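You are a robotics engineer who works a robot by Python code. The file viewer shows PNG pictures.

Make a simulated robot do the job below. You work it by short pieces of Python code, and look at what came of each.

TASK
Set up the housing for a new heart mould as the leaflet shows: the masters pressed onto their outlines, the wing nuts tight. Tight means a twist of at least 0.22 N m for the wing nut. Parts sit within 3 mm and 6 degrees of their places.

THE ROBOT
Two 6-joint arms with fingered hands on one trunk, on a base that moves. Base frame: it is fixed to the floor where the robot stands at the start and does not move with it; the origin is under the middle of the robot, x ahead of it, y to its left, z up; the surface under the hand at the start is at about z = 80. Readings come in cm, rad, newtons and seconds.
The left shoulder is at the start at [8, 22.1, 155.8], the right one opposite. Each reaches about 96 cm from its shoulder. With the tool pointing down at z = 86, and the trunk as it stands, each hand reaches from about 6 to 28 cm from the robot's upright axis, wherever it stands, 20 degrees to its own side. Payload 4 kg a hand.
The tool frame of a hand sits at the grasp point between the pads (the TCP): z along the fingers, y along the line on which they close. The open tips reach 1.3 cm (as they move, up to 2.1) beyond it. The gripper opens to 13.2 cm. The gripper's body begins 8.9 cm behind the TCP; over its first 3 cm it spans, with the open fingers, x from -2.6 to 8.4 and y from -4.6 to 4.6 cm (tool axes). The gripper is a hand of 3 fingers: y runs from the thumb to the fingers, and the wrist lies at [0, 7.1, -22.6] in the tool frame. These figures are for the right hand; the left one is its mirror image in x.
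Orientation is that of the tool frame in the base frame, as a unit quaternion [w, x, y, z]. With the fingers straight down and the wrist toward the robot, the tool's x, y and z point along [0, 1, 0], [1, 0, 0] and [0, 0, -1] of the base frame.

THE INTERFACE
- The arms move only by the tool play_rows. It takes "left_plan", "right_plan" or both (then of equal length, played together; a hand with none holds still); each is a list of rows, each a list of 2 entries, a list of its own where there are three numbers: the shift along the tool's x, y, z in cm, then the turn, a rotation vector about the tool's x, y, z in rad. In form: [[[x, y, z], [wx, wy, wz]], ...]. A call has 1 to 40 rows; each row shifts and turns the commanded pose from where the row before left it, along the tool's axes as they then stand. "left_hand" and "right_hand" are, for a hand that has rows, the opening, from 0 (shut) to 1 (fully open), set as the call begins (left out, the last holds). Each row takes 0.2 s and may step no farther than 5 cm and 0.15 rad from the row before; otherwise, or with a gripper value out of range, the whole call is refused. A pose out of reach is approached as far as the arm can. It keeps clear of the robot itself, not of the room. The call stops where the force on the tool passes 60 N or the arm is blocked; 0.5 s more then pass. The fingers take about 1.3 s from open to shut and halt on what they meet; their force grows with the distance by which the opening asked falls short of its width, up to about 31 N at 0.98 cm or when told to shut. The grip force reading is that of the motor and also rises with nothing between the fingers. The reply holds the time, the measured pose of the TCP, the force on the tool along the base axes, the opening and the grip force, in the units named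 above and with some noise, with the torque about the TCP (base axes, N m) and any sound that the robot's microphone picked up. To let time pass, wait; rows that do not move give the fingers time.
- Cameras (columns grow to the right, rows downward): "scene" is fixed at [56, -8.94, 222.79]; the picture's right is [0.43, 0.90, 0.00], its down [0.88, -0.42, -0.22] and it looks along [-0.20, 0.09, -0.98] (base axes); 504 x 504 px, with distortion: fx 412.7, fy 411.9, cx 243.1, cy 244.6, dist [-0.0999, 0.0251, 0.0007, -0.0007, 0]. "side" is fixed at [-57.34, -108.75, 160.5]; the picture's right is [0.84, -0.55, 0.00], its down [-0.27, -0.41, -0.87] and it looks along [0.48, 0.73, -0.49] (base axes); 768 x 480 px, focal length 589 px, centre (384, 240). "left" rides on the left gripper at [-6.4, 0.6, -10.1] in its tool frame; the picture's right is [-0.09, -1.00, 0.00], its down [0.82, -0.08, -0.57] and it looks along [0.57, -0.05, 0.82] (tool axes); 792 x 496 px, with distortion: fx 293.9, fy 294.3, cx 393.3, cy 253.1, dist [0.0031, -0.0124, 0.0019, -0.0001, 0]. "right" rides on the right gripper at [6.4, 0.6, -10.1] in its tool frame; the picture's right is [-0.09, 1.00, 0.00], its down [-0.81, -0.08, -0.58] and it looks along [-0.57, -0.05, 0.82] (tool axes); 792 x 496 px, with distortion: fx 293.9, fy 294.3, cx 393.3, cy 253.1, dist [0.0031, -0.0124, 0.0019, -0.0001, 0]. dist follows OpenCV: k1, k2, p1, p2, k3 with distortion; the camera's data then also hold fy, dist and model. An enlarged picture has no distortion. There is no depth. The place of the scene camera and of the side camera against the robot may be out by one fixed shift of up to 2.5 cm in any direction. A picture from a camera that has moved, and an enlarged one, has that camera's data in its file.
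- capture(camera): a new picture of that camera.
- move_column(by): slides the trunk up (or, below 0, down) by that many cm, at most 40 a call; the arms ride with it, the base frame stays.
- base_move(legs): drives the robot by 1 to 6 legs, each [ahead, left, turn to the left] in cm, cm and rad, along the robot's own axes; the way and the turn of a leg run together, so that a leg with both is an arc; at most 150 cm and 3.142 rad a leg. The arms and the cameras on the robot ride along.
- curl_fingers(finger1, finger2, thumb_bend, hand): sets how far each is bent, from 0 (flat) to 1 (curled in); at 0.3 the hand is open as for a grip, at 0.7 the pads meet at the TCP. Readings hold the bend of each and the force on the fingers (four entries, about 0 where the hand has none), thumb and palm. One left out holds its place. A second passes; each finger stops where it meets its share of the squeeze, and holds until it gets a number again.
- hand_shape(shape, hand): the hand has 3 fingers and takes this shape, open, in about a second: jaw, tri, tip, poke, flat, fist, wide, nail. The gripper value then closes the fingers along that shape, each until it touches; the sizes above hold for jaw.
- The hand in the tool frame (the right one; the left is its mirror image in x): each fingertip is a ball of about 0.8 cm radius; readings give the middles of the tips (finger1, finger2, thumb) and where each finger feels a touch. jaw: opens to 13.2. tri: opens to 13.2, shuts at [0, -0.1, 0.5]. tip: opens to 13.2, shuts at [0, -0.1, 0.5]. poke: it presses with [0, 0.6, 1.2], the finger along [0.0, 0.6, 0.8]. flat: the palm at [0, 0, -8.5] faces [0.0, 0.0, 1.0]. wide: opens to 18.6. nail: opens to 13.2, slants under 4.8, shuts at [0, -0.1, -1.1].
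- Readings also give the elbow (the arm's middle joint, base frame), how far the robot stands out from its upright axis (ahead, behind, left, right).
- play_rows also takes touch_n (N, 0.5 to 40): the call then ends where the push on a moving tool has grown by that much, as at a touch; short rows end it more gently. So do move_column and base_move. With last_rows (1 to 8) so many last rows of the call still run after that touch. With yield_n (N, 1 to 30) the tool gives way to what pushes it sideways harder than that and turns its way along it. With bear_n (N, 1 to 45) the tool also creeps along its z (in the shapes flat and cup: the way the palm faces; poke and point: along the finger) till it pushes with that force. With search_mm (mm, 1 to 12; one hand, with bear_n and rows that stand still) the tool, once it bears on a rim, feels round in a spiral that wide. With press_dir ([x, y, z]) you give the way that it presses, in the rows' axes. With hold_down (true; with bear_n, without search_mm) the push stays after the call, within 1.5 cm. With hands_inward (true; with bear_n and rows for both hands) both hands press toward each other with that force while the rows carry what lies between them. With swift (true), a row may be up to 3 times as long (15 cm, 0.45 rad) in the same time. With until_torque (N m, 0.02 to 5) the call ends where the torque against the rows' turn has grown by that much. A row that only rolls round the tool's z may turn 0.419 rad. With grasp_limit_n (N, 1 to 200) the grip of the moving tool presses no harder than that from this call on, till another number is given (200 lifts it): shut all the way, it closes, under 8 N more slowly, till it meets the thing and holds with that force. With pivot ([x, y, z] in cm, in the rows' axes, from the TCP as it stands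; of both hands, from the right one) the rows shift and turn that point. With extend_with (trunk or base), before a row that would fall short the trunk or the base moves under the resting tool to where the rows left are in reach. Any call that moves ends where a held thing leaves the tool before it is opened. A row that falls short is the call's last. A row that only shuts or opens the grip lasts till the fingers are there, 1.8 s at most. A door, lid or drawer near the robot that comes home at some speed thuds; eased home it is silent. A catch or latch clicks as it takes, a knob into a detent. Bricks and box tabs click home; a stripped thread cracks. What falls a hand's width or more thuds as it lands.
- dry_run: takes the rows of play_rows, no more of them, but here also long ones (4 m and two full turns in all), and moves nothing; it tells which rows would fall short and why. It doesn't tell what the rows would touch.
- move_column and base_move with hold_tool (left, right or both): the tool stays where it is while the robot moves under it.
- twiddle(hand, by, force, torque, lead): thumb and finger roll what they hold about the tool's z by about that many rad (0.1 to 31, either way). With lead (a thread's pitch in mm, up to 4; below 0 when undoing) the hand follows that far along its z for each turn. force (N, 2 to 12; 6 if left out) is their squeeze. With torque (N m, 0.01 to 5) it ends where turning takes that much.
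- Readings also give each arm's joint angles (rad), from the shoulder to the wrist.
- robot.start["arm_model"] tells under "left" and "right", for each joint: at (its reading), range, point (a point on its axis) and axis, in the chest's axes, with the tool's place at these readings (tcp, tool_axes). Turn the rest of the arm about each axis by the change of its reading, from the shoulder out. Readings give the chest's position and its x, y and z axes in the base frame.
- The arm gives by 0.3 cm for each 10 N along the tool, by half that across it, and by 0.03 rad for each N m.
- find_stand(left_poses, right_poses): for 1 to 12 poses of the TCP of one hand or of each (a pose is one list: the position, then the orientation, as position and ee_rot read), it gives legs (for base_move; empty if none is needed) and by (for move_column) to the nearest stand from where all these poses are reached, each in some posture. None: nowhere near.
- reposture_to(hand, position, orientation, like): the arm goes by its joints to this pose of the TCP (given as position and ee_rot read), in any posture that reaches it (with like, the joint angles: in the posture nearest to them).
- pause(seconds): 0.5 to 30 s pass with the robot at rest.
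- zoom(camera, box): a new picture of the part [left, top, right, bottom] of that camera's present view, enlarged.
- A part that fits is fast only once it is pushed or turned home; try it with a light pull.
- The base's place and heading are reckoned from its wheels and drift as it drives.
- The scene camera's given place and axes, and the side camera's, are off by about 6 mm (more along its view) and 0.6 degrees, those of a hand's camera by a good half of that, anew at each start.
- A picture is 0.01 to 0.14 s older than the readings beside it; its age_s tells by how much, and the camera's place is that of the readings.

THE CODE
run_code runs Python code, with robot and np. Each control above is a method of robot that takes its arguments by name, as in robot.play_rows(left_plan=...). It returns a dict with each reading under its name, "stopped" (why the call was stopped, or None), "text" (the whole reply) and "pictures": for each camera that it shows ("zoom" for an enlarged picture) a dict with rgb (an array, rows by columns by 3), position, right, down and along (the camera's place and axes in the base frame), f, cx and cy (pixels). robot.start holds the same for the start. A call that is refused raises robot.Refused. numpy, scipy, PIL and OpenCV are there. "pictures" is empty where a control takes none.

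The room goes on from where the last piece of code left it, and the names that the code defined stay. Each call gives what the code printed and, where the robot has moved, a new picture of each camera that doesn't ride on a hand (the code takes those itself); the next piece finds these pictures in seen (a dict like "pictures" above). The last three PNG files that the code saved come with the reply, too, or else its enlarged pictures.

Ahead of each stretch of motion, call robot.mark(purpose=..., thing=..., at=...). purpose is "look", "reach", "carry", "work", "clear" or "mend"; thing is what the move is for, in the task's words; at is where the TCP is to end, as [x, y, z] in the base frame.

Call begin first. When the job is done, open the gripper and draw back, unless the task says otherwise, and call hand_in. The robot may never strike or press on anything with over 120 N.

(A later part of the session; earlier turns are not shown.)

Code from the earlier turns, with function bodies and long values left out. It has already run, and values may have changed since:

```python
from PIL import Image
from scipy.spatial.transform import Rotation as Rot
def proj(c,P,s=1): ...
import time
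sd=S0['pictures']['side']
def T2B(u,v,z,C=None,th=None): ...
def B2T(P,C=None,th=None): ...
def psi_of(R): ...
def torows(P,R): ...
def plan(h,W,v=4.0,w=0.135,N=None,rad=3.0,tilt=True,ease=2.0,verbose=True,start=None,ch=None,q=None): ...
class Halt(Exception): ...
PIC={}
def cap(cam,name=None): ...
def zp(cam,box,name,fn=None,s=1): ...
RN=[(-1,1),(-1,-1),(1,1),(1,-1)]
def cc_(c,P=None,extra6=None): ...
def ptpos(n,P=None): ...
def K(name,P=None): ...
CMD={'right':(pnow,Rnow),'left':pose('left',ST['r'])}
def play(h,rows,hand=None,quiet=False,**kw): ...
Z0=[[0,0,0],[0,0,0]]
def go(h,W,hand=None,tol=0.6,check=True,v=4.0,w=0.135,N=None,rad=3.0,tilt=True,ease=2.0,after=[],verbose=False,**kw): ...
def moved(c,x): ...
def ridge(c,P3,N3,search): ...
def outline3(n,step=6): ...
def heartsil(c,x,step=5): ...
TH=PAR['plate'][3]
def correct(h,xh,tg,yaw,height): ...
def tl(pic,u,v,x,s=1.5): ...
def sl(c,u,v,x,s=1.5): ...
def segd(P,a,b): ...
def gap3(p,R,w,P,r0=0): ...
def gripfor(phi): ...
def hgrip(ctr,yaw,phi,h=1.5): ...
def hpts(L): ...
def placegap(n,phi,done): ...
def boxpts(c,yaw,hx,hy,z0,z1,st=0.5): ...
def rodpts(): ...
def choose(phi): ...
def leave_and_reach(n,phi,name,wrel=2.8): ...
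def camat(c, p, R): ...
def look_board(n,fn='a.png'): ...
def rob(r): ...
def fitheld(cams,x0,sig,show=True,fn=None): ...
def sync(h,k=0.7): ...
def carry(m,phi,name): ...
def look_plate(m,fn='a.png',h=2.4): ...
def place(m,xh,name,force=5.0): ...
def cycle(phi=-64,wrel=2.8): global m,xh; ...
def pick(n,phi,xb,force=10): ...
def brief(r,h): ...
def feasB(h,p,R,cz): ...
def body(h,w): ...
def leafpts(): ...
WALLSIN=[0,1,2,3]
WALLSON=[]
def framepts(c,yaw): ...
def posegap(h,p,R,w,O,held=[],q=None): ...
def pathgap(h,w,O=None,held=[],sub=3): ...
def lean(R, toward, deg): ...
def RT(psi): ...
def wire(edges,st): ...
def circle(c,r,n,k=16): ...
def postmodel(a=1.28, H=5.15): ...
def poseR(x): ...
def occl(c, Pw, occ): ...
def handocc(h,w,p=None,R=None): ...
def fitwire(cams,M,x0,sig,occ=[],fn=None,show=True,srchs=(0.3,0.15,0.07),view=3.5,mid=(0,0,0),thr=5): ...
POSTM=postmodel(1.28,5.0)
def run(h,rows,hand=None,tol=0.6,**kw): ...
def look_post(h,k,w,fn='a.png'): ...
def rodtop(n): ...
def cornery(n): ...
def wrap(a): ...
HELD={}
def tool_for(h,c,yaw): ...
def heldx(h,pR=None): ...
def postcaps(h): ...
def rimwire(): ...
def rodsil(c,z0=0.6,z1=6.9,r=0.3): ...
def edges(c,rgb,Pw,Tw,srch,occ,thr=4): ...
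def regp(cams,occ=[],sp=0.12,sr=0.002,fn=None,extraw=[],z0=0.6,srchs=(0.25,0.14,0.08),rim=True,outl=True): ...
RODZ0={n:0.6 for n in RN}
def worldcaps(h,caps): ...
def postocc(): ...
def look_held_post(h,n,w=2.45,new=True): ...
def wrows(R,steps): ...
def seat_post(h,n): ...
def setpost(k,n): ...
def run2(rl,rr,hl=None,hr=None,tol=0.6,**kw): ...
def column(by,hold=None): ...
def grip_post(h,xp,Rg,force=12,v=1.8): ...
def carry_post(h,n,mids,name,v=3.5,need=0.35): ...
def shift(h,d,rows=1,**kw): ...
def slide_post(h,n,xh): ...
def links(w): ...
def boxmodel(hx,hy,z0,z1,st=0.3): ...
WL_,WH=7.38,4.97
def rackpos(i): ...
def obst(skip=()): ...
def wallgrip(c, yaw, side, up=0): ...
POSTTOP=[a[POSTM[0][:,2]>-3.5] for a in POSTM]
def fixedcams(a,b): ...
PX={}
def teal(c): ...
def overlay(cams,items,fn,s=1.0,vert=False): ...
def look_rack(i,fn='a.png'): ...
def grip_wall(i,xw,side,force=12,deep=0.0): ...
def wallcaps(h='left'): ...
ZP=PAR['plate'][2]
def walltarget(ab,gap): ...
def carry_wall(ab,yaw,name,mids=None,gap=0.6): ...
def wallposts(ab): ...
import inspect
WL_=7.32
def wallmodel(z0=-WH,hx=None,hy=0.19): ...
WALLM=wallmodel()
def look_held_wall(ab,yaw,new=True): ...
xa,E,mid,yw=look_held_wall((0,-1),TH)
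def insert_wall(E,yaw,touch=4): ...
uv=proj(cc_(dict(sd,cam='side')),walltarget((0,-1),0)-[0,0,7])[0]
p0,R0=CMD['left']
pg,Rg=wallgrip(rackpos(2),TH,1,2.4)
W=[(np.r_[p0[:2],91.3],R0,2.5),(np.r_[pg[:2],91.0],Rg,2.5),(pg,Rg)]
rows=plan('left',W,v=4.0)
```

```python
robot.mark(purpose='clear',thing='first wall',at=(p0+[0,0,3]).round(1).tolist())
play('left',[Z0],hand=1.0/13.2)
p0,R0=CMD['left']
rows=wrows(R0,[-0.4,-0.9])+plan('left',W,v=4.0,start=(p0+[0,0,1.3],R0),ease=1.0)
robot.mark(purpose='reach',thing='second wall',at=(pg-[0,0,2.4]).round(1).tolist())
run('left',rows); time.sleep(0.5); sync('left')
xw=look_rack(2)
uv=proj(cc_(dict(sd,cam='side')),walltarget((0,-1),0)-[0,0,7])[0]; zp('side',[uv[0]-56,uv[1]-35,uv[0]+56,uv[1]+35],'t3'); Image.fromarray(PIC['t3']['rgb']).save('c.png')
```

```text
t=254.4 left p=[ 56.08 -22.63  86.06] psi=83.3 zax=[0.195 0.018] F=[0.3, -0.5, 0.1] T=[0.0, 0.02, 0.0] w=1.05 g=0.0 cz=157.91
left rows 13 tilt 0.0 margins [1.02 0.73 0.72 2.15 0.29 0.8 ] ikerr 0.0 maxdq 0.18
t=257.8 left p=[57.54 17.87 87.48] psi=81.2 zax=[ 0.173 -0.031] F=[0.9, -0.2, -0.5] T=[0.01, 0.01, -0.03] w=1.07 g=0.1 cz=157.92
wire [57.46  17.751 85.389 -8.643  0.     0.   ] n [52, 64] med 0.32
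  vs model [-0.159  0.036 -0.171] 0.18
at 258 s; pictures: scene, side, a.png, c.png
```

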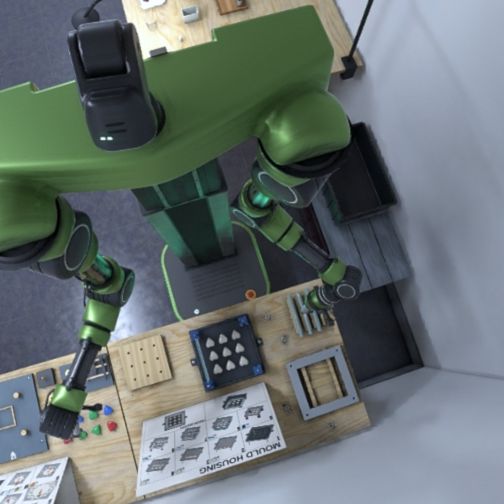

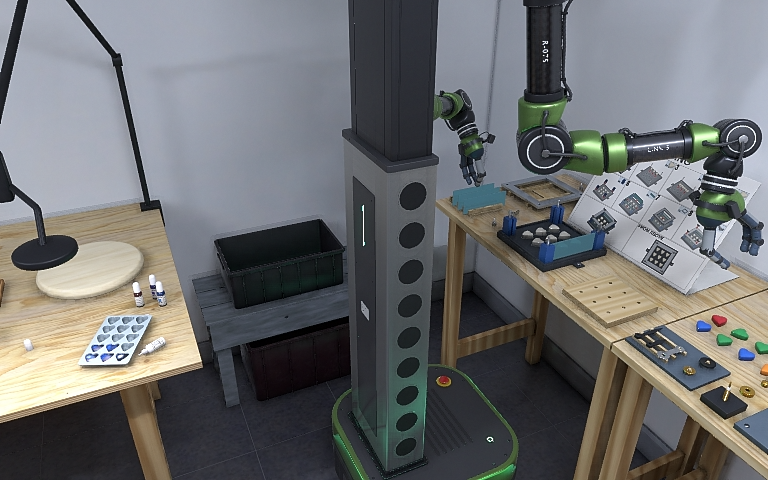

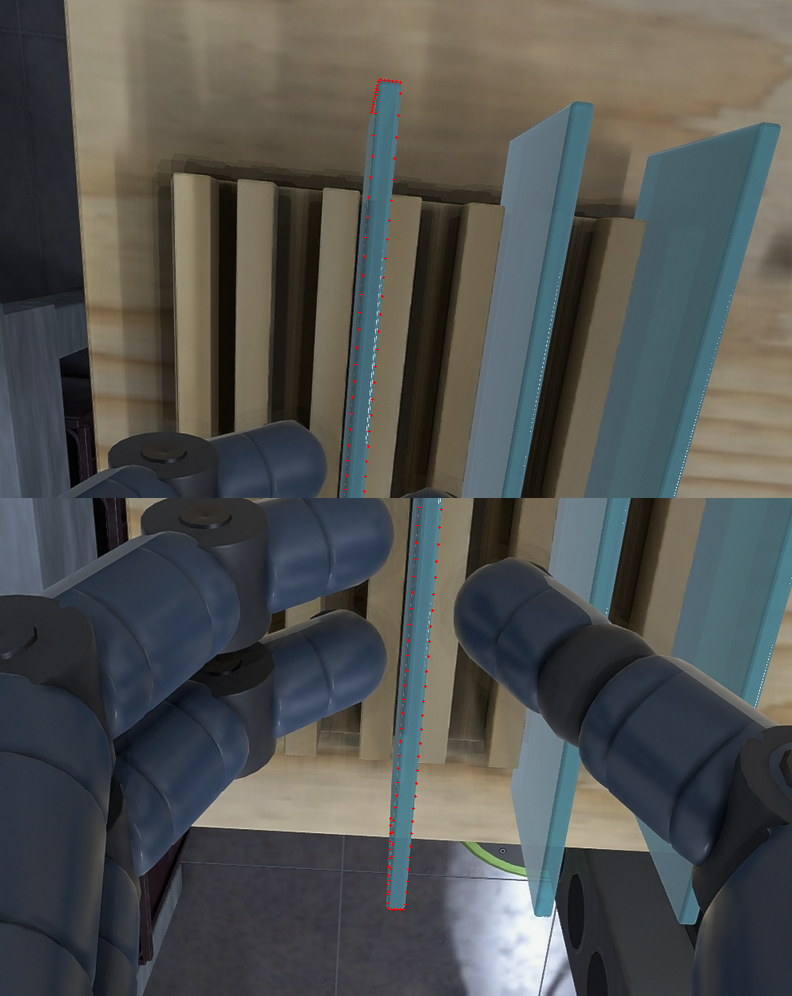

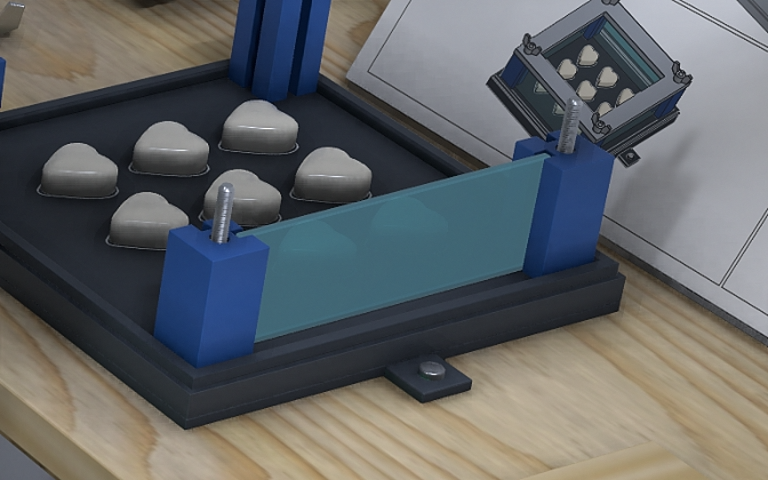

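```python
HELD1=(HELD['left'][0].copy(),HELD['left'][1].copy()); print(HELD1)
grip_wall(2,xw,1)
t,M=HELD['left']; print(t,M); HELD['left']=(np.array([t[0],HELD1[0][1],t[2]]),HELD1[1])
carry_wall((0,1),TH,'second wall',gap=0.55)
xa,E,mid,yw=look_held_wall((0,1),TH)
```

```text
(array([-0.193, -0.037, -0.492]), array([[-0.981, -0.021, -0.192],
       [-0.031,  0.998,  0.051],
       [ 0.191,  0.056, -0.98 ]]))
t=260.0 left p=[57.64 17.83 84.99] psi=81.2 zax=[ 0.172 -0.027] F=[-0.2, -0.9, 1.1] T=[-0.02, 0.0, 0.01] w=1.07 g=0.0 cz=157.92
t=261.2 left p=[57.62 17.82 84.97] psi=81.2 zax=[ 0.172 -0.027] F=[0.1, 0.5, -0.2] T=[0.04, 0.01, 0.0] w=0.2 g=12.4 cz=157.92
    [5.2, 5.6, 0.0, 0.0, 10.4, 0.0] [[-1.19, 0.25, 0.46], [1.05, 0.13, 0.43], [0.05, -0.24, 0.22]]
[-0.125 -0.055 -0.259] [[-0.985 -0.    -0.174]
 [ 0.     1.    -0.   ]
 [ 0.174 -0.    -0.985]]
left rows 12 tilt 0.0 margins [1.25 0.74 0.63 2.15 0.23 1.22] ikerr 0.0 maxdq 0.16
{'rods': (0.48, 11.3), 'post2': (0.55, 12.0), 'post3': (0.55, 12.0), 'rack': (1.18, 0.0)}
t=264.8 left p=[58.6  -6.35 91.81] psi=82.3 zax=[0.195 0.026] F=[0.4, -0.4, -0.2] T=[0.01, 0.03, 0.03] w=0.2 g=12.2 cz=157.92
regp [-0.119 -0.056  0.322 -0.001 -0.001 -0.005] n [66, 36, 194] med 0.46
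wire [58.515 -6.411 92.525 -7.852 -0.038 -0.021] n [38, 42, 164] med 0.43
  ends (along, across, height) [-0.067 -0.252  0.746] [-0.027 -0.022  1.125] lean 1.97 pitch 1.5 posts [array([-0.02,  0.02,  0.45]), array([ 0.02, -0.02, -0.07])]
at 265 s; pictures: scene, side, a.png, c.png
```

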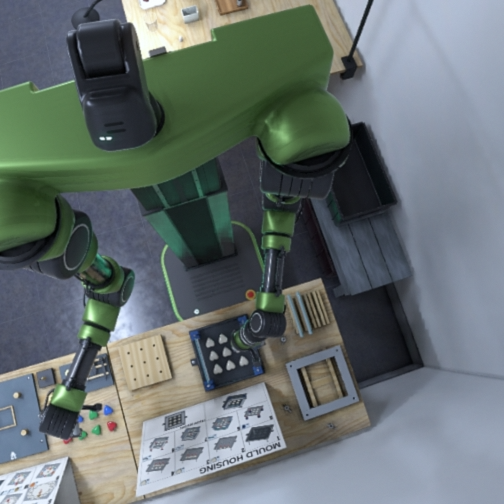

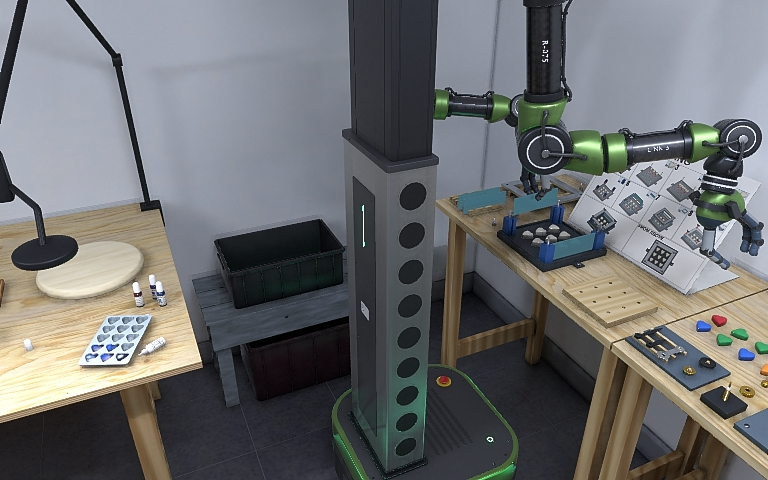

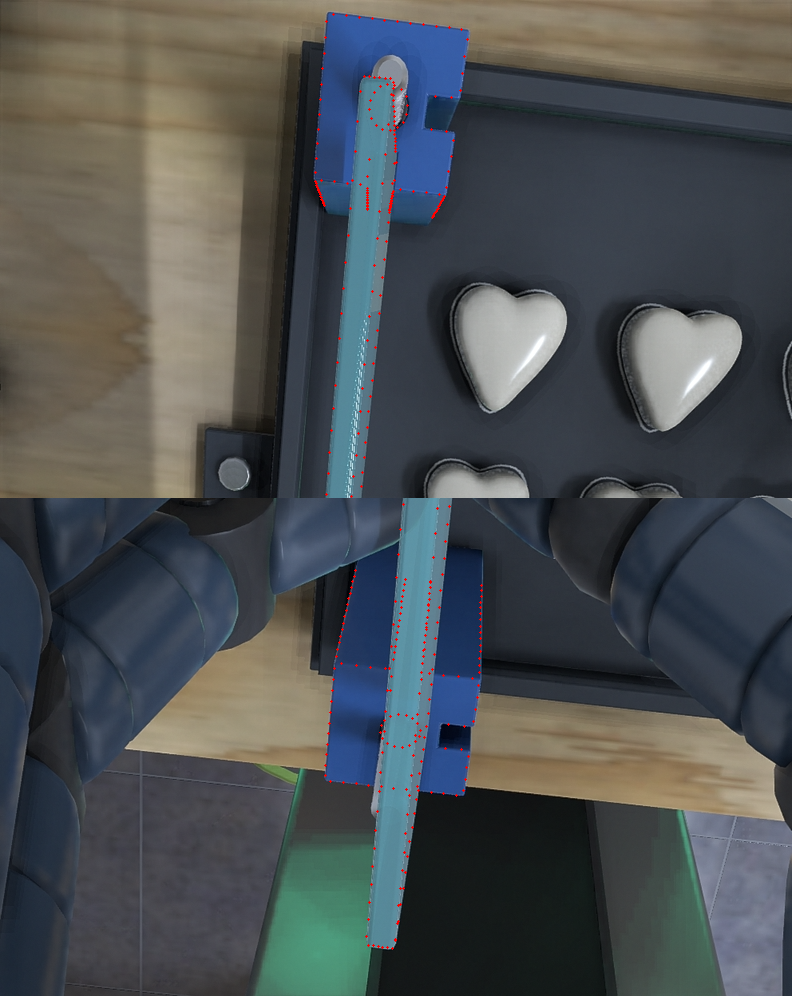

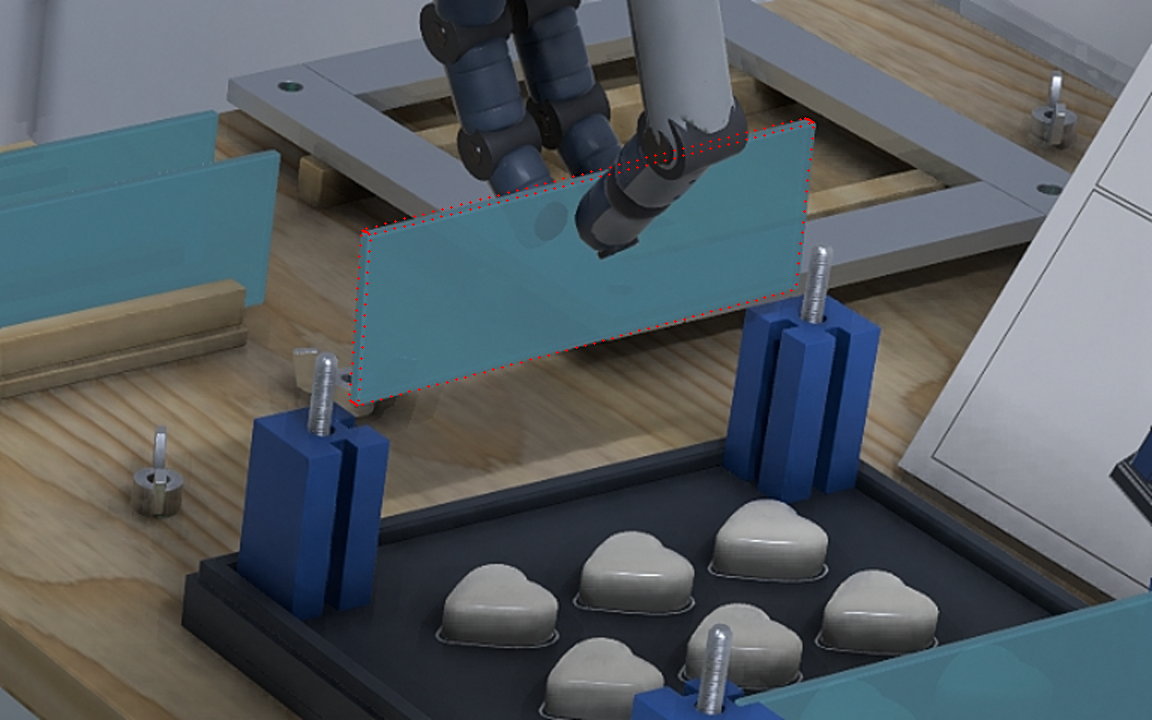

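```python
def true_wall(ab,yaw,mid,yw,gap=0.4):
    p1,R1=tool_for('left',np.r_[mid[:2],ZP+5+gap+WH],yw)
    print(p1-CMD['left'][0],np.degrees(Rot.from_matrix(R1@CMD['left'][1].T).as_rotvec()))
    go('left',[(p1,R1)],N=3,tilt=False); time.sleep(0.5); sync('left')
    return look_held_wall(ab,yaw)
xa,E,mid,yw=true_wall((0,1),TH,mid,yw)
```

```text
[ 0.159 -0.034 -0.544] [ 2.193  1.2   -0.874]
t=265.8 left p=[58.89 -6.37 91.25] psi=81.8 zax=[0.174 0.061] F=[-0.7, 0.2, -0.3] T=[0.02, 0.01, 0.03] w=0.22 g=12.2 cz=158.02
regp [-0.038 -0.072  0.269 -0.002  0.001 -0.001] n [72, 41, 180] med 0.5
wire [58.815 -6.516 91.887 -7.68   0.009  0.007] n [38, 37, 164] med 0.44
  ends (along, across, height) [ 0.069 -0.122  0.357] [0.097 0.151 0.23 ] lean -0.47 pitch -0.48 posts [array([-0.  ,  0.01,  0.  ]), array([ 0.02, -0.01,  0.05])]
at 266 s; pictures: scene, side, a.png, c.png
```

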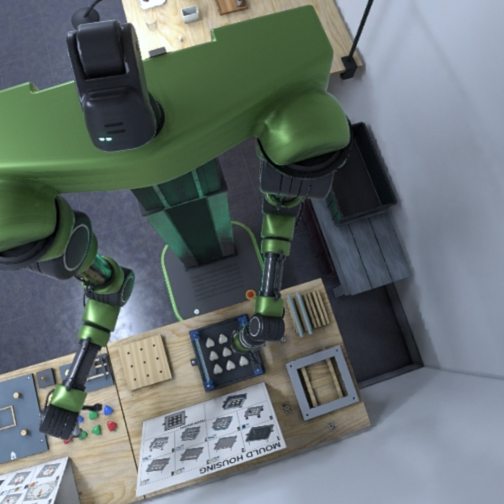

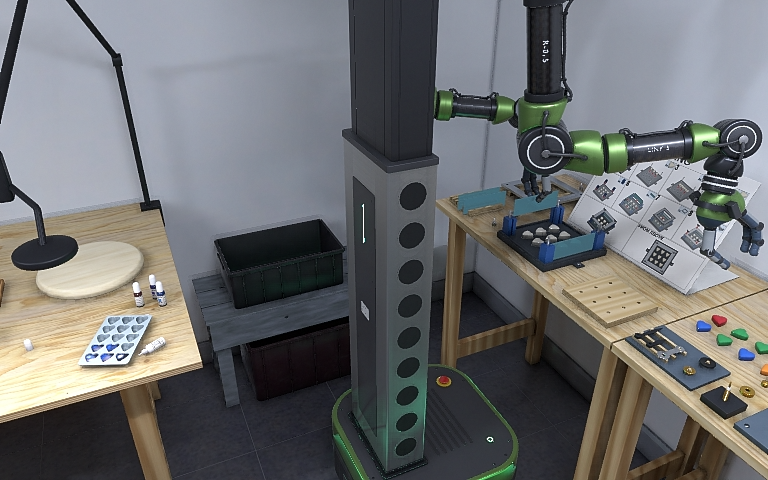

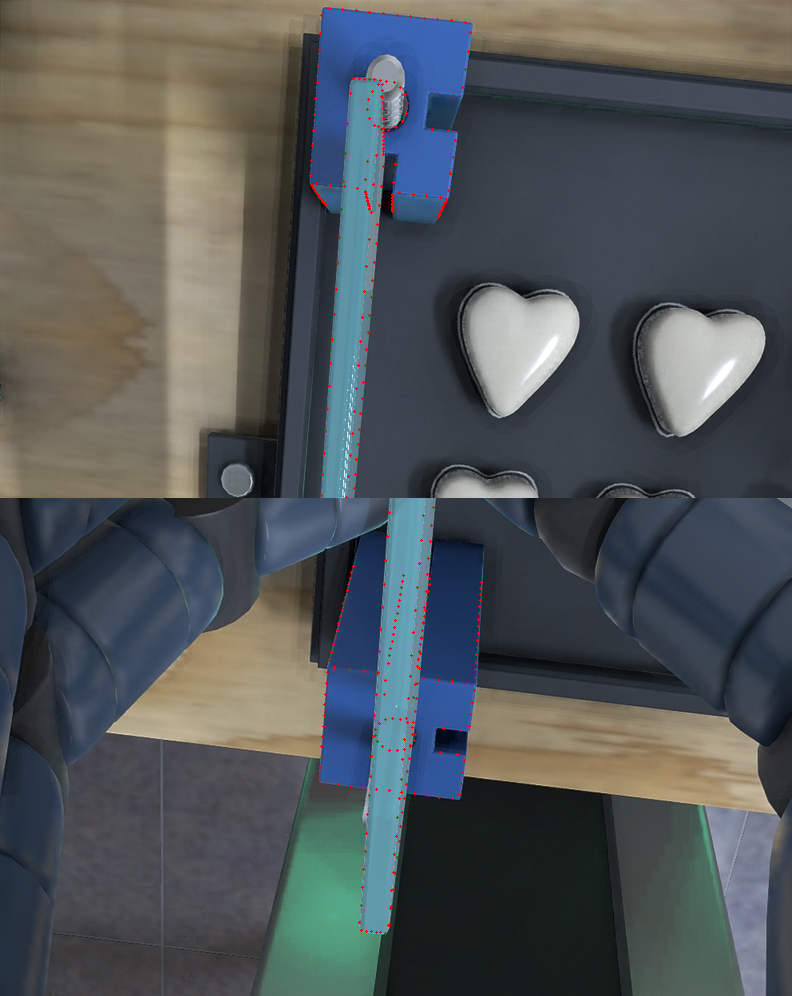

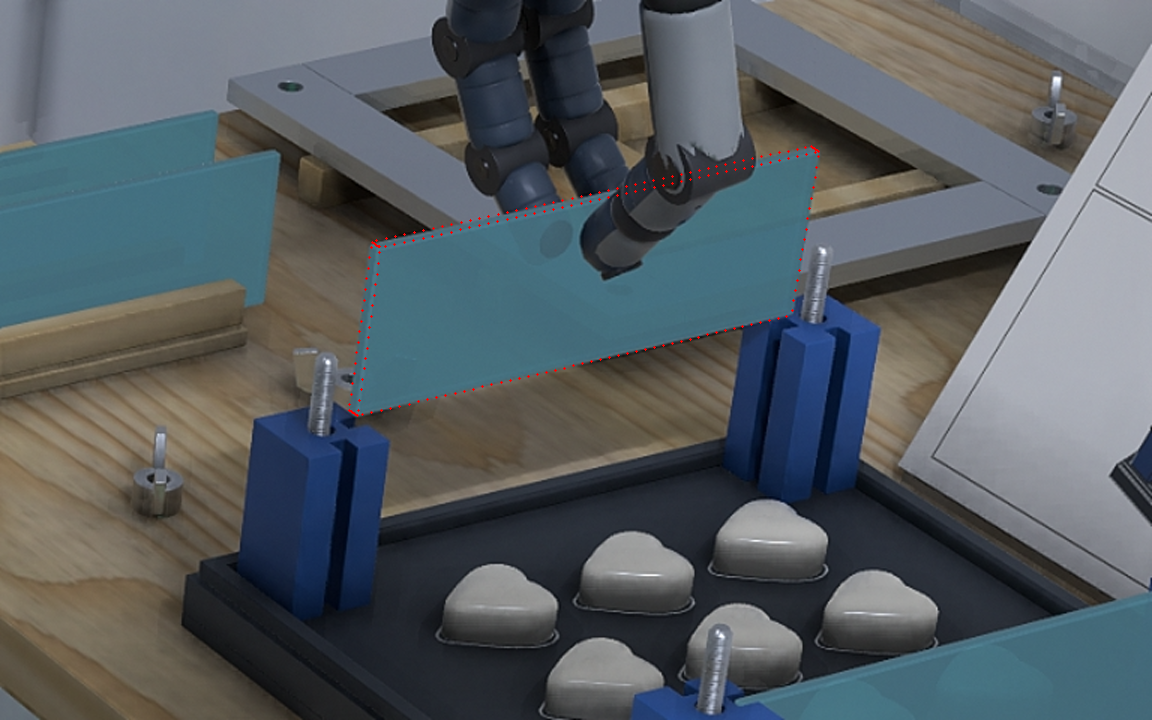

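```python
def fine_wall(ab,yaw,xa,E,mid,yw,down=0.0):
    p,R=CMD['left']; ex=np.array([np.cos(np.radians(yaw)),np.sin(np.radians(yaw)),0]); ey=np.array([-ex[1],ex[0],0])
    a=-(E[1,1]-E[0,1])/(2*WL_); Q=Rot.from_rotvec([0,0,a]).as_matrix(); b=xa[:3]+poseR(xa)@[0,0,-WH]
    p1=b+Q@(p-b)-ex*E[:,0].mean()-ey*E[:,1].mean()-[0,0,down]; R1=Q@R; print(p1-p,np.degrees(a))
    play('left',torows([p,p1],[R,R1])); time.sleep(0.4); sync('left')
    return look_held_wall(ab,yaw)
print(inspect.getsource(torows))
xa,E,mid,yw=fine_wall((0,1),TH,xa,E,mid,yw)
```

```text
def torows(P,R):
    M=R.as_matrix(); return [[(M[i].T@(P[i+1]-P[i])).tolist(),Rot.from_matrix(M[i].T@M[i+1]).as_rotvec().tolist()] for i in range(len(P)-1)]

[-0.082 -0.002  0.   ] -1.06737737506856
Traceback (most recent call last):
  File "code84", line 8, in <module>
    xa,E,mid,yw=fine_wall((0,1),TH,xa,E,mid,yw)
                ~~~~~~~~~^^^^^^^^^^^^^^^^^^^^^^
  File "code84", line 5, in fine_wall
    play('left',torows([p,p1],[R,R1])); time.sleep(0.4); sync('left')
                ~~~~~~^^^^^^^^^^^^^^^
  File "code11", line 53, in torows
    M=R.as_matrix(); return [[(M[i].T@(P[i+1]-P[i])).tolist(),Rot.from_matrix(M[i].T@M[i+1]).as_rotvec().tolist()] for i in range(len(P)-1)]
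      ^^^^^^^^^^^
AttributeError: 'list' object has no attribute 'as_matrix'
at 266 s; pictures: none, as the robot has not moved
```

```python
def step_to(h,p1,R1,**kw):
    p,R=CMD[h]; return play(h,[[(R.T@(p1-p)).tolist(),Rot.from_matrix(R.T@R1).as_rotvec().tolist()]],**kw)
def fine_wall(ab,yaw,xa,E,mid,yw,down=0.0):
    p,R=CMD['left']; ex=np.array([np.cos(np.radians(yaw)),np.sin(np.radians(yaw)),0]); ey=np.array([-ex[1],ex[0],0])
    a=-(E[1,1]-E[0,1])/(2*WL_); Q=Rot.from_rotvec([0,0,a]).as_matrix(); b=xa[:3]+poseR(xa)@[0,0,-WH]
    p1=b+Q@(p-b)-ex*E[:,0].mean()-ey*E[:,1].mean()-[0,0,down]; R1=Q@R; print(p1-p,np.degrees(a))
    step_to('left',p1,R1); time.sleep(0.4); sync('left')
    return look_held_wall(ab,yaw)
xa,E,mid,yw=fine_wall((0,1),TH,xa,E,mid,yw)
```

```text
[-0.082 -0.002  0.   ] -1.06737737506856
t=266.5 left p=[58.76 -6.32 91.26] psi=80.9 zax=[0.173 0.063] F=[0.0, 0.6, 0.5] T=[-0.02, 0.03, -0.03] w=0.22 g=11.5 cz=158.02
regp [-0.131 -0.104  0.189  0.001  0.    -0.001] n [55, 41, 174] med 0.51
wire [58.688 -6.46  91.815 -8.657  0.013  0.009] n [38, 33, 163] med 0.4
  ends (along, across, height) [-0.09   0.064  0.307] [-0.045  0.088  0.144] lean -0.68 pitch -0.65 posts [array([-0.01,  0.  ,  0.3 ]), array([ 0.03, -0.02, -0.01])]
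at 266 s; pictures: scene, side, a.png, c.png
```

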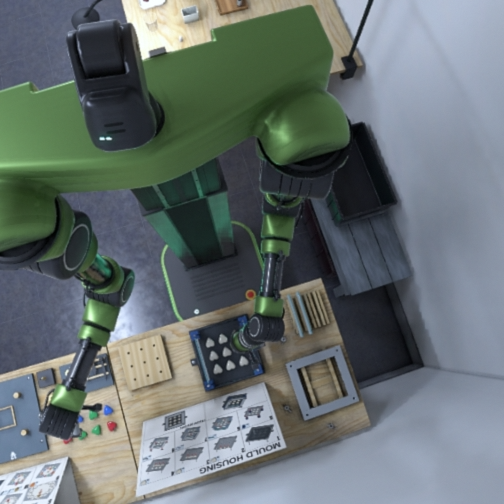

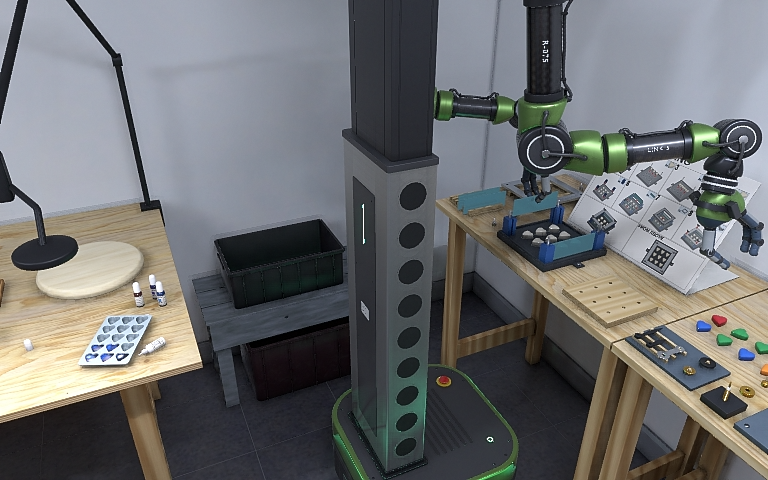

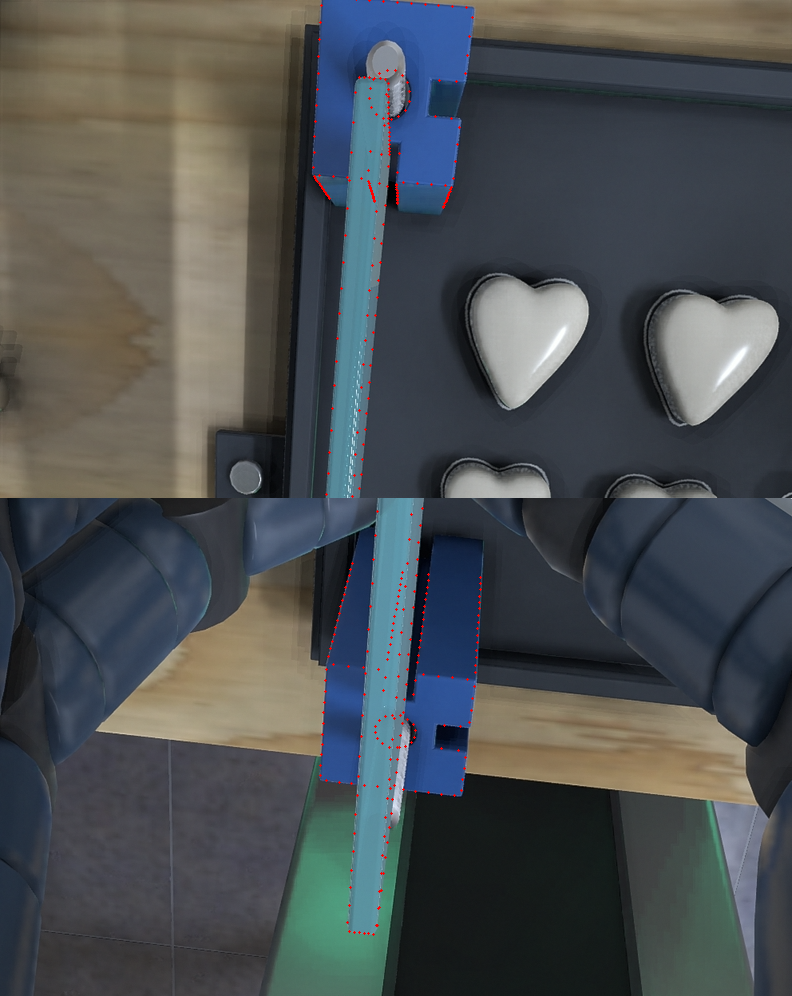

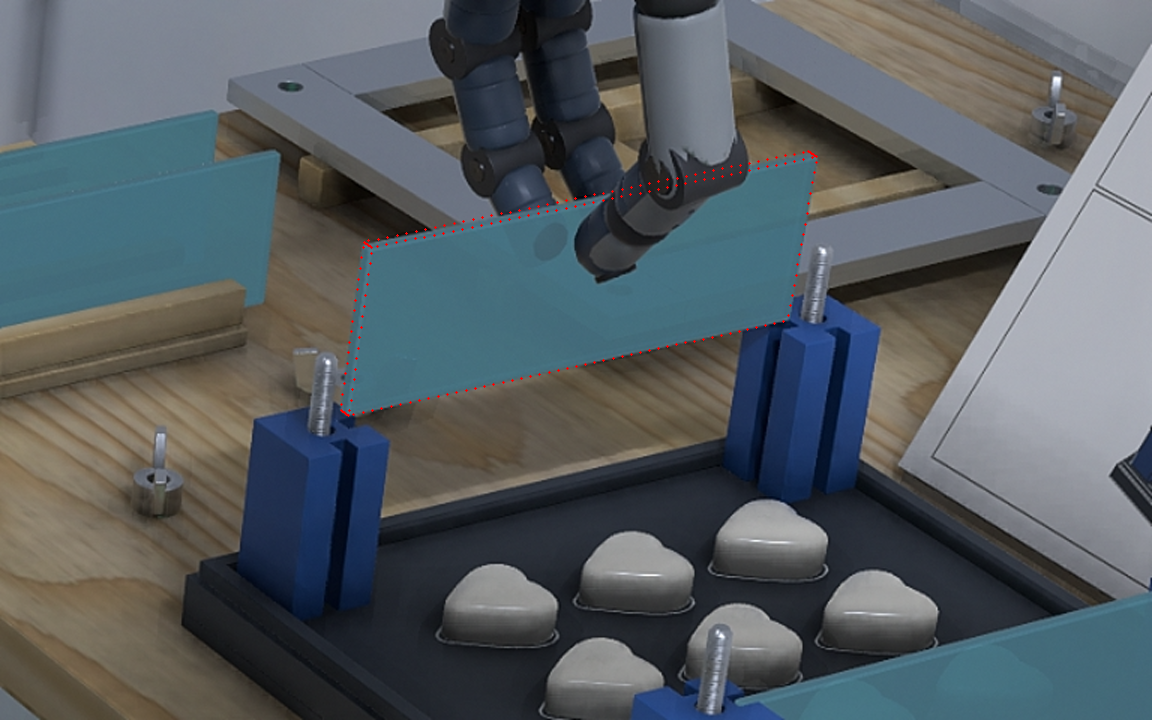

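```python
E2=E.copy(); E2[:,1]+=0.02
r=insert_wall(E2,TH)
def wall_pics(ab):
    uv=proj(cc_(dict(sd,cam='side')),walltarget(ab,0)-[0,0,7])[0]; zp('side',[uv[0]-56,uv[1]-35,uv[0]+56,uv[1]+35],'t3'); Image.fromarray(PIC['t3']['rgb']).save('c.png')
    Image.fromarray(cap('left')['rgb']).save('a.png')
wall_pics((0,1))
```

```text
t=271.3 left p=[58.85 -6.53 86.03] psi=80.7 zax=[0.175 0.061] F=[0.3, 0.0, 0.3] T=[-0.03, -0.01, 0.03] w=0.23 g=12.1 cz=158.02
    ["stopped in row 21 (left hand): the force on the tool changed by as much as was asked; the commanded pose now lies on the row's line, as far along as the tool got"]
   went down 5.23 of 5.23 stopped in row 21 (left hand): the force on the tool changed by as much as was asked; the commanded pose now lies on the row's line, as far along as the tool got
at 271 s; pictures: scene, side, c.png, a.png
```

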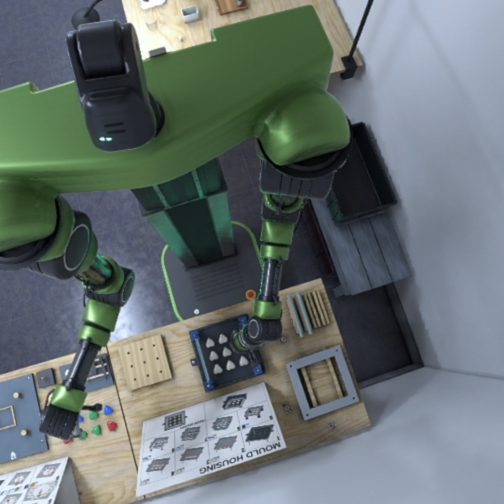

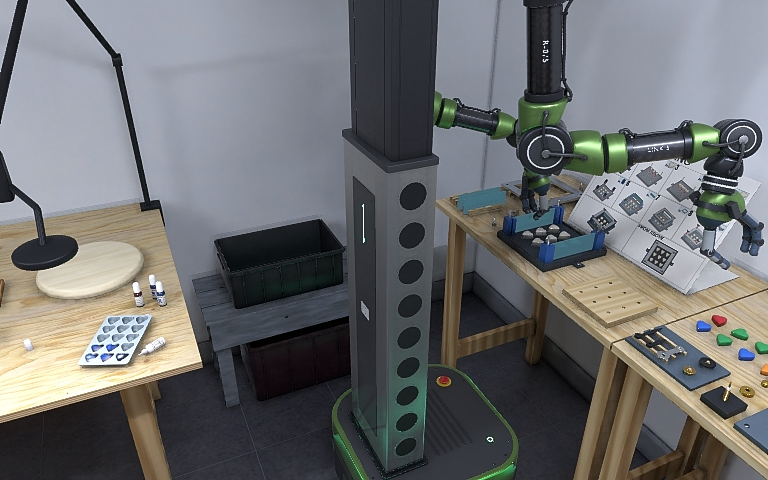

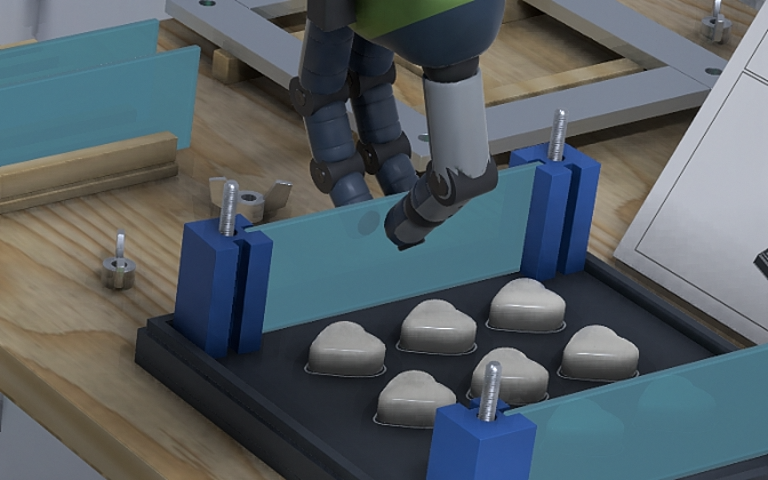

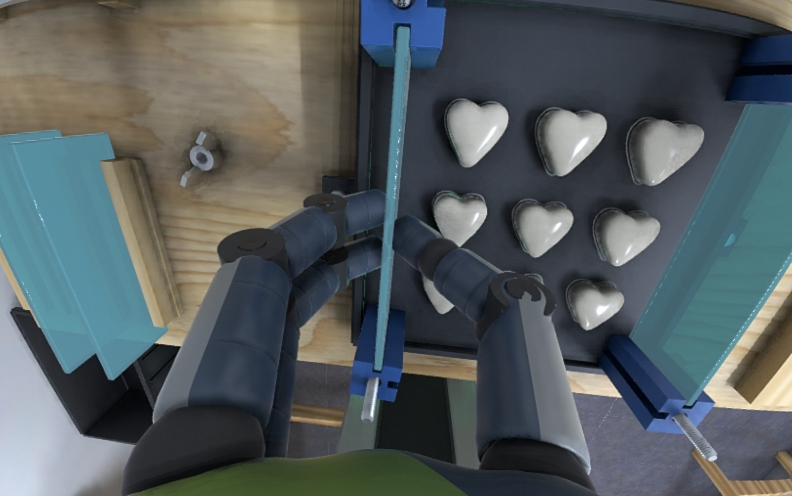

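```python
WALLSON.append((0,1))
for ab in[(-1,0),(1,0)]:
    for side,yaw in[(1,TH-90),(-1,TH-90)]:
        for up in(0,-5.5,3):
            p,R=wallgrip(walltarget(ab,0.5),yaw,side,up); print(ab,side,up,round(psi_of(R)-TH),feasB('left',p,R,158.0))
```

```text
(-1, 0) 1 0 0 rel36:0.05/j4/e1.58
(-1, 0) 1 -5.5 0 rel36:0.19/j4/e1.37
(-1, 0) 1 3 0 rel36:-0.03/j4/e1.68
(-1, 0) -1 0 180 rel-115:0.65/j4/e1.66
(-1, 0) -1 -5.5 180 rel-115:0.72/j0/e1.45
(-1, 0) -1 3 180 rel-115:0.58/j4/e1.75
(1, 0) 1 0 0 rel25:0.04/j4/e1.07
(1, 0) 1 -5.5 0 rel25:0.24/j4/e0.76
(1, 0) 1 3 0 rel25:-0.05/j4/e1.19
(1, 0) -1 0 180 rel-136:0.75/j5/e1.37
(1, 0) -1 -5.5 180 rel-136:0.88/j5/e1.14
(1, 0) -1 3 180 rel-136:0.69/j5/e1.48
at 271 s; pictures: none, as the robot has not moved
```

```python
for LEAN in(14,18,22):
    print('LEAN',LEAN)
    for ab in[(-1,0),(1,0)]:
        print(ab,[feasB('left',*wallgrip(walltarget(ab,0.5),TH-90,1,up),158.0) for up in(-5.5,0,3)])
    print('rack',[feasB('left',*wallgrip(rackpos(i),TH,1,up),158.0) for i in(0,1) for up in(0,6,9)])
LEAN=18
for ab in[(-1,0),(1,0)]:
    p,R=wallgrip(walltarget(ab,0.5),TH-90,1,-5.5); print(ab,{k:round(v,1) for k,v in posegap('left',p,R,1.0,obst(),[]).items() if v<6})
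WALLSIN_=WALLSIN.copy(); WALLSIN=[0]
p,R=wallgrip(rackpos(1),TH,1,0); print({k:round(v,2) for k,v in posegap('left',p,R,1.0,obst(),[]).items() if v<6})
p,R=wallgrip(rackpos(1),TH,1,-0.25); print({k:round(v,2) for k,v in posegap('left',p,R,1.0,obst(),[]).items() if v<6})
WALLSIN=WALLSIN_; print(WALLSIN)
```

```text
LEAN 14
(-1, 0) ['rel34:0.21/j4/e1.38', 'rel34:0.07/j4/e1.59', 'rel34:-0.01/j4/e1.69']
(1, 0) ['rel23:0.25/j4/e0.78', 'rel23:0.05/j4/e1.08', 'rel23:-0.04/j4/e1.21']
rack ['rel66:0.59/j4/e1.63', 'rel66:0.47/j4/e1.85', 'rel66:0.41/j4/e1.95', 'rel58:0.50/j4/e1.61', 'rel58:0.37/j4/e1.83', 'rel58:0.31/j4/e1.93']
LEAN 18
(-1, 0) ['rel32:0.22/j4/e1.39', 'rel32:0.08/j4/e1.60', 'rel32:0.01/j4/e1.70']
(1, 0) ['rel21:0.25/j4/e0.79', 'rel21:0.06/j4/e1.09', 'rel21:-0.03/j4/e1.22']
rack ['rel64:0.63/j4/e1.63', 'rel64:0.51/j4/e1.86', 'rel64:0.45/j4/e1.96', 'rel56:0.53/j4/e1.61', 'rel56:0.40/j4/e1.83', 'rel56:0.34/j4/e1.94']
LEAN 22
(-1, 0) ['rel30:0.23/j4/e1.38', 'rel30:0.10/j4/e1.60', 'rel30:0.03/j4/e1.70']
(1, 0) ['rel20:0.26/j4/e0.78', 'rel20:0.07/j4/e1.09', 'rel20:-0.02/j4/e1.22']
rack ['rel62:0.66/j4/e1.63', 'rel62:0.55/j4/e1.86', 'rel62:0.49/j4/e1.96', 'rel54:0.55/j4/e1.61', 'rel54:0.43/j4/e1.83', 'rel54:0.37/j4/e1.94']
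(-1, 0) {'rods': np.float64(4.8), 'hearts': np.float64(2.2), 'post4': np.float64(5.0), 'post3': np.float64(4.5), 'walls': np.float64(5.2)}
(1, 0) {'rods': np.float64(4.8), 'hearts': np.float64(2.7), 'leaf': np.float64(4.7), 'post1': np.float64(5.0), 'post2': np.float64(4.5)}
{'rack': np.float64(-0.31)}
{'rack': np.float64(-0.52)}
[0, 1]
at 271 s; pictures: none, as the robot has not moved
```

```python
LEAN=10
HELD2=(HELD['left'][0].copy(),HELD['left'][1].copy()); print(HELD2)
def plan_carry(ab,yaw,i,gap=0.55,start=None):
    p0,R0=start; p1,R1=tool_for('left',walltarget(ab,gap),yaw); zc=p1[2]-gap+2.35+0.9
    W=[(np.r_[p0[:2],zc-1.0],R0,2.0),(np.r_[p0[:2]*0.8+p1[:2]*0.2,zc],R0,3),(np.r_[p1[:2],zc],R1,0.9),(p1,R1)]
    return W
for ab,i in[((1,0),1),((-1,0),0)]:
    for H in(HELD1,HELD2):
        HELD['left']=H
        p1,R1=tool_for('left',walltarget(ab,0.5),TH-90); print(ab,feasB('left',p1,R1,158.0),feasB('left',p1+[0,0,2.8],R1,158.0))
        p,R=CMD['left']; rows=[[(R.T@[0,0,8]).tolist(),[0,0,0]]]; pm=p+[0,0,8]
        rows.append([(R.T@(p1-pm)).tolist(),Rot.from_matrix(R.T@R1).as_rotvec().tolist()]); rows.append([(R1.T@[0,0,-5.5]).tolist(),[0,0,0]])
        print(robot.dry_run(left_plan=rows)['text'][:300])
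```

```text
(array([-0.045, -0.09 , -0.606]), array([[-0.985,  0.022, -0.174],
       [ 0.008,  0.997,  0.077],
       [ 0.175,  0.074, -0.982]]))
(1, 0) rel27:0.08/j4/e1.14 rel27:-0.00/j4/e1.25
every row is in reach
left fingertips at the last pose, as now bent (base frame): [[66.0, -17.1, 85.9], [66.3, -14.7, 85.4], [64.6, -15.7, 85.8]]
(1, 0) rel25:0.08/j4/e1.14 rel25:0.00/j4/e1.25
every row is in reach
left fingertips at the last pose, as now bent (base frame): [[66.0, -17.3, 85.8], [66.4, -14.9, 85.4], [64.6, -15.8, 85.7]]
(-1, 0) rel39:0.11/j4/e1.62 rel39:0.04/j4/e1.71
every row is in reach
left fingertips at the last pose, as now bent (base frame): [[49.8, -14.5, 85.9], [50.1, -12.2, 85.4], [48.4, -13.1, 85.7]]
(-1, 0) rel38:0.11/j4/e1.62 rel38:0.04/j4/e1.71
every row is in reach
left fingertips at the last pose, as now bent (base frame): [[49.8, -14.7, 85.8], [50.2, -12.4, 85.4], [48.4, -13.2, 85.6]]
at 271 s; pictures: scene, side
```

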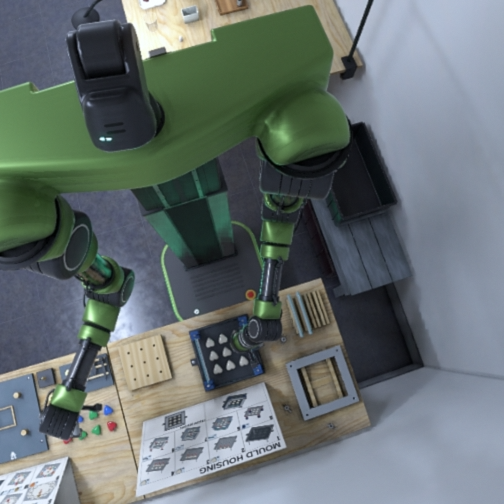

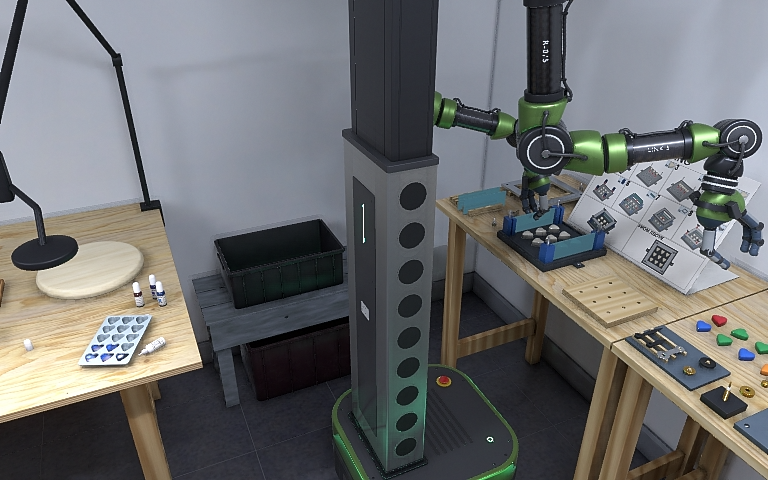

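```python
def to_rack(i,name,prev,W=None):
    p0,R0=CMD['left']; pg,Rg=wallgrip(rackpos(i),TH,1,2.4)
    W=W(p0,R0,pg,Rg) if W else [(np.r_[p0[:2],89.6],R0,2.0),(np.r_[pg[:2],90.0],Rg,2.5),(pg,Rg)]
    rows=plan('left',W,v=4.0,start=(p0+[0,0,1.3],R0),ease=1.0); g=pathgap('left',1.0); print(g)
    if min(v[0] for v in g.values())<0.15: raise Halt('gap')
    robot.mark(purpose='clear',thing=prev,at=(p0+[0,0,3]).round(1).tolist())
    play('left',[Z0],hand=1.0/13.2)
    robot.mark(purpose='reach',thing=name,at=(pg-[0,0,2.4]).round(1).tolist())
    run('left',wrows(R0,[-0.4,-0.9])+rows); time.sleep(0.5); sync('left')
    return look_rack(i)
xw=to_rack(1,'third wall','second wall')
uv=proj(cc_(dict(sd,cam='side')),T2B(0,0,84))[0]; zp('side',[uv[0]-72,uv[1]-45,uv[0]+72,uv[1]+45],'t3'); Image.fromarray(PIC['t3']['rgb']).save('c.png')
```

```text
left rows 8 tilt 0.0 margins [1.36 0.75 0.77 2.17 0.38 1.27] ikerr 0.0 maxdq 0.18
{'hearts': (3.48, 0.0), 'rack': (0.96, 8.0), 'walls': (0.32, 0.0)}
t=272.6 left p=[58.81 -6.54 85.99] psi=80.7 zax=[0.175 0.061] F=[0.4, 0.1, 0.5] T=[0.0, -0.01, -0.02] w=1.15 g=0.1 cz=158.02
t=275.2 left p=[57.16 14.89 87.37] psi=81.0 zax=[ 0.174 -0.028] F=[0.3, -0.8, -0.5] T=[0.01, 0.0, 0.01] w=1.2 g=0.0 cz=158.1
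wire [57.056 14.55  85.433 -8.524  0.    -0.   ] n [52, 64] med 0.2
  vs model [-0.067  0.011 -0.127] 0.3
at 275 s; pictures: scene, side, a.png, c.png
```

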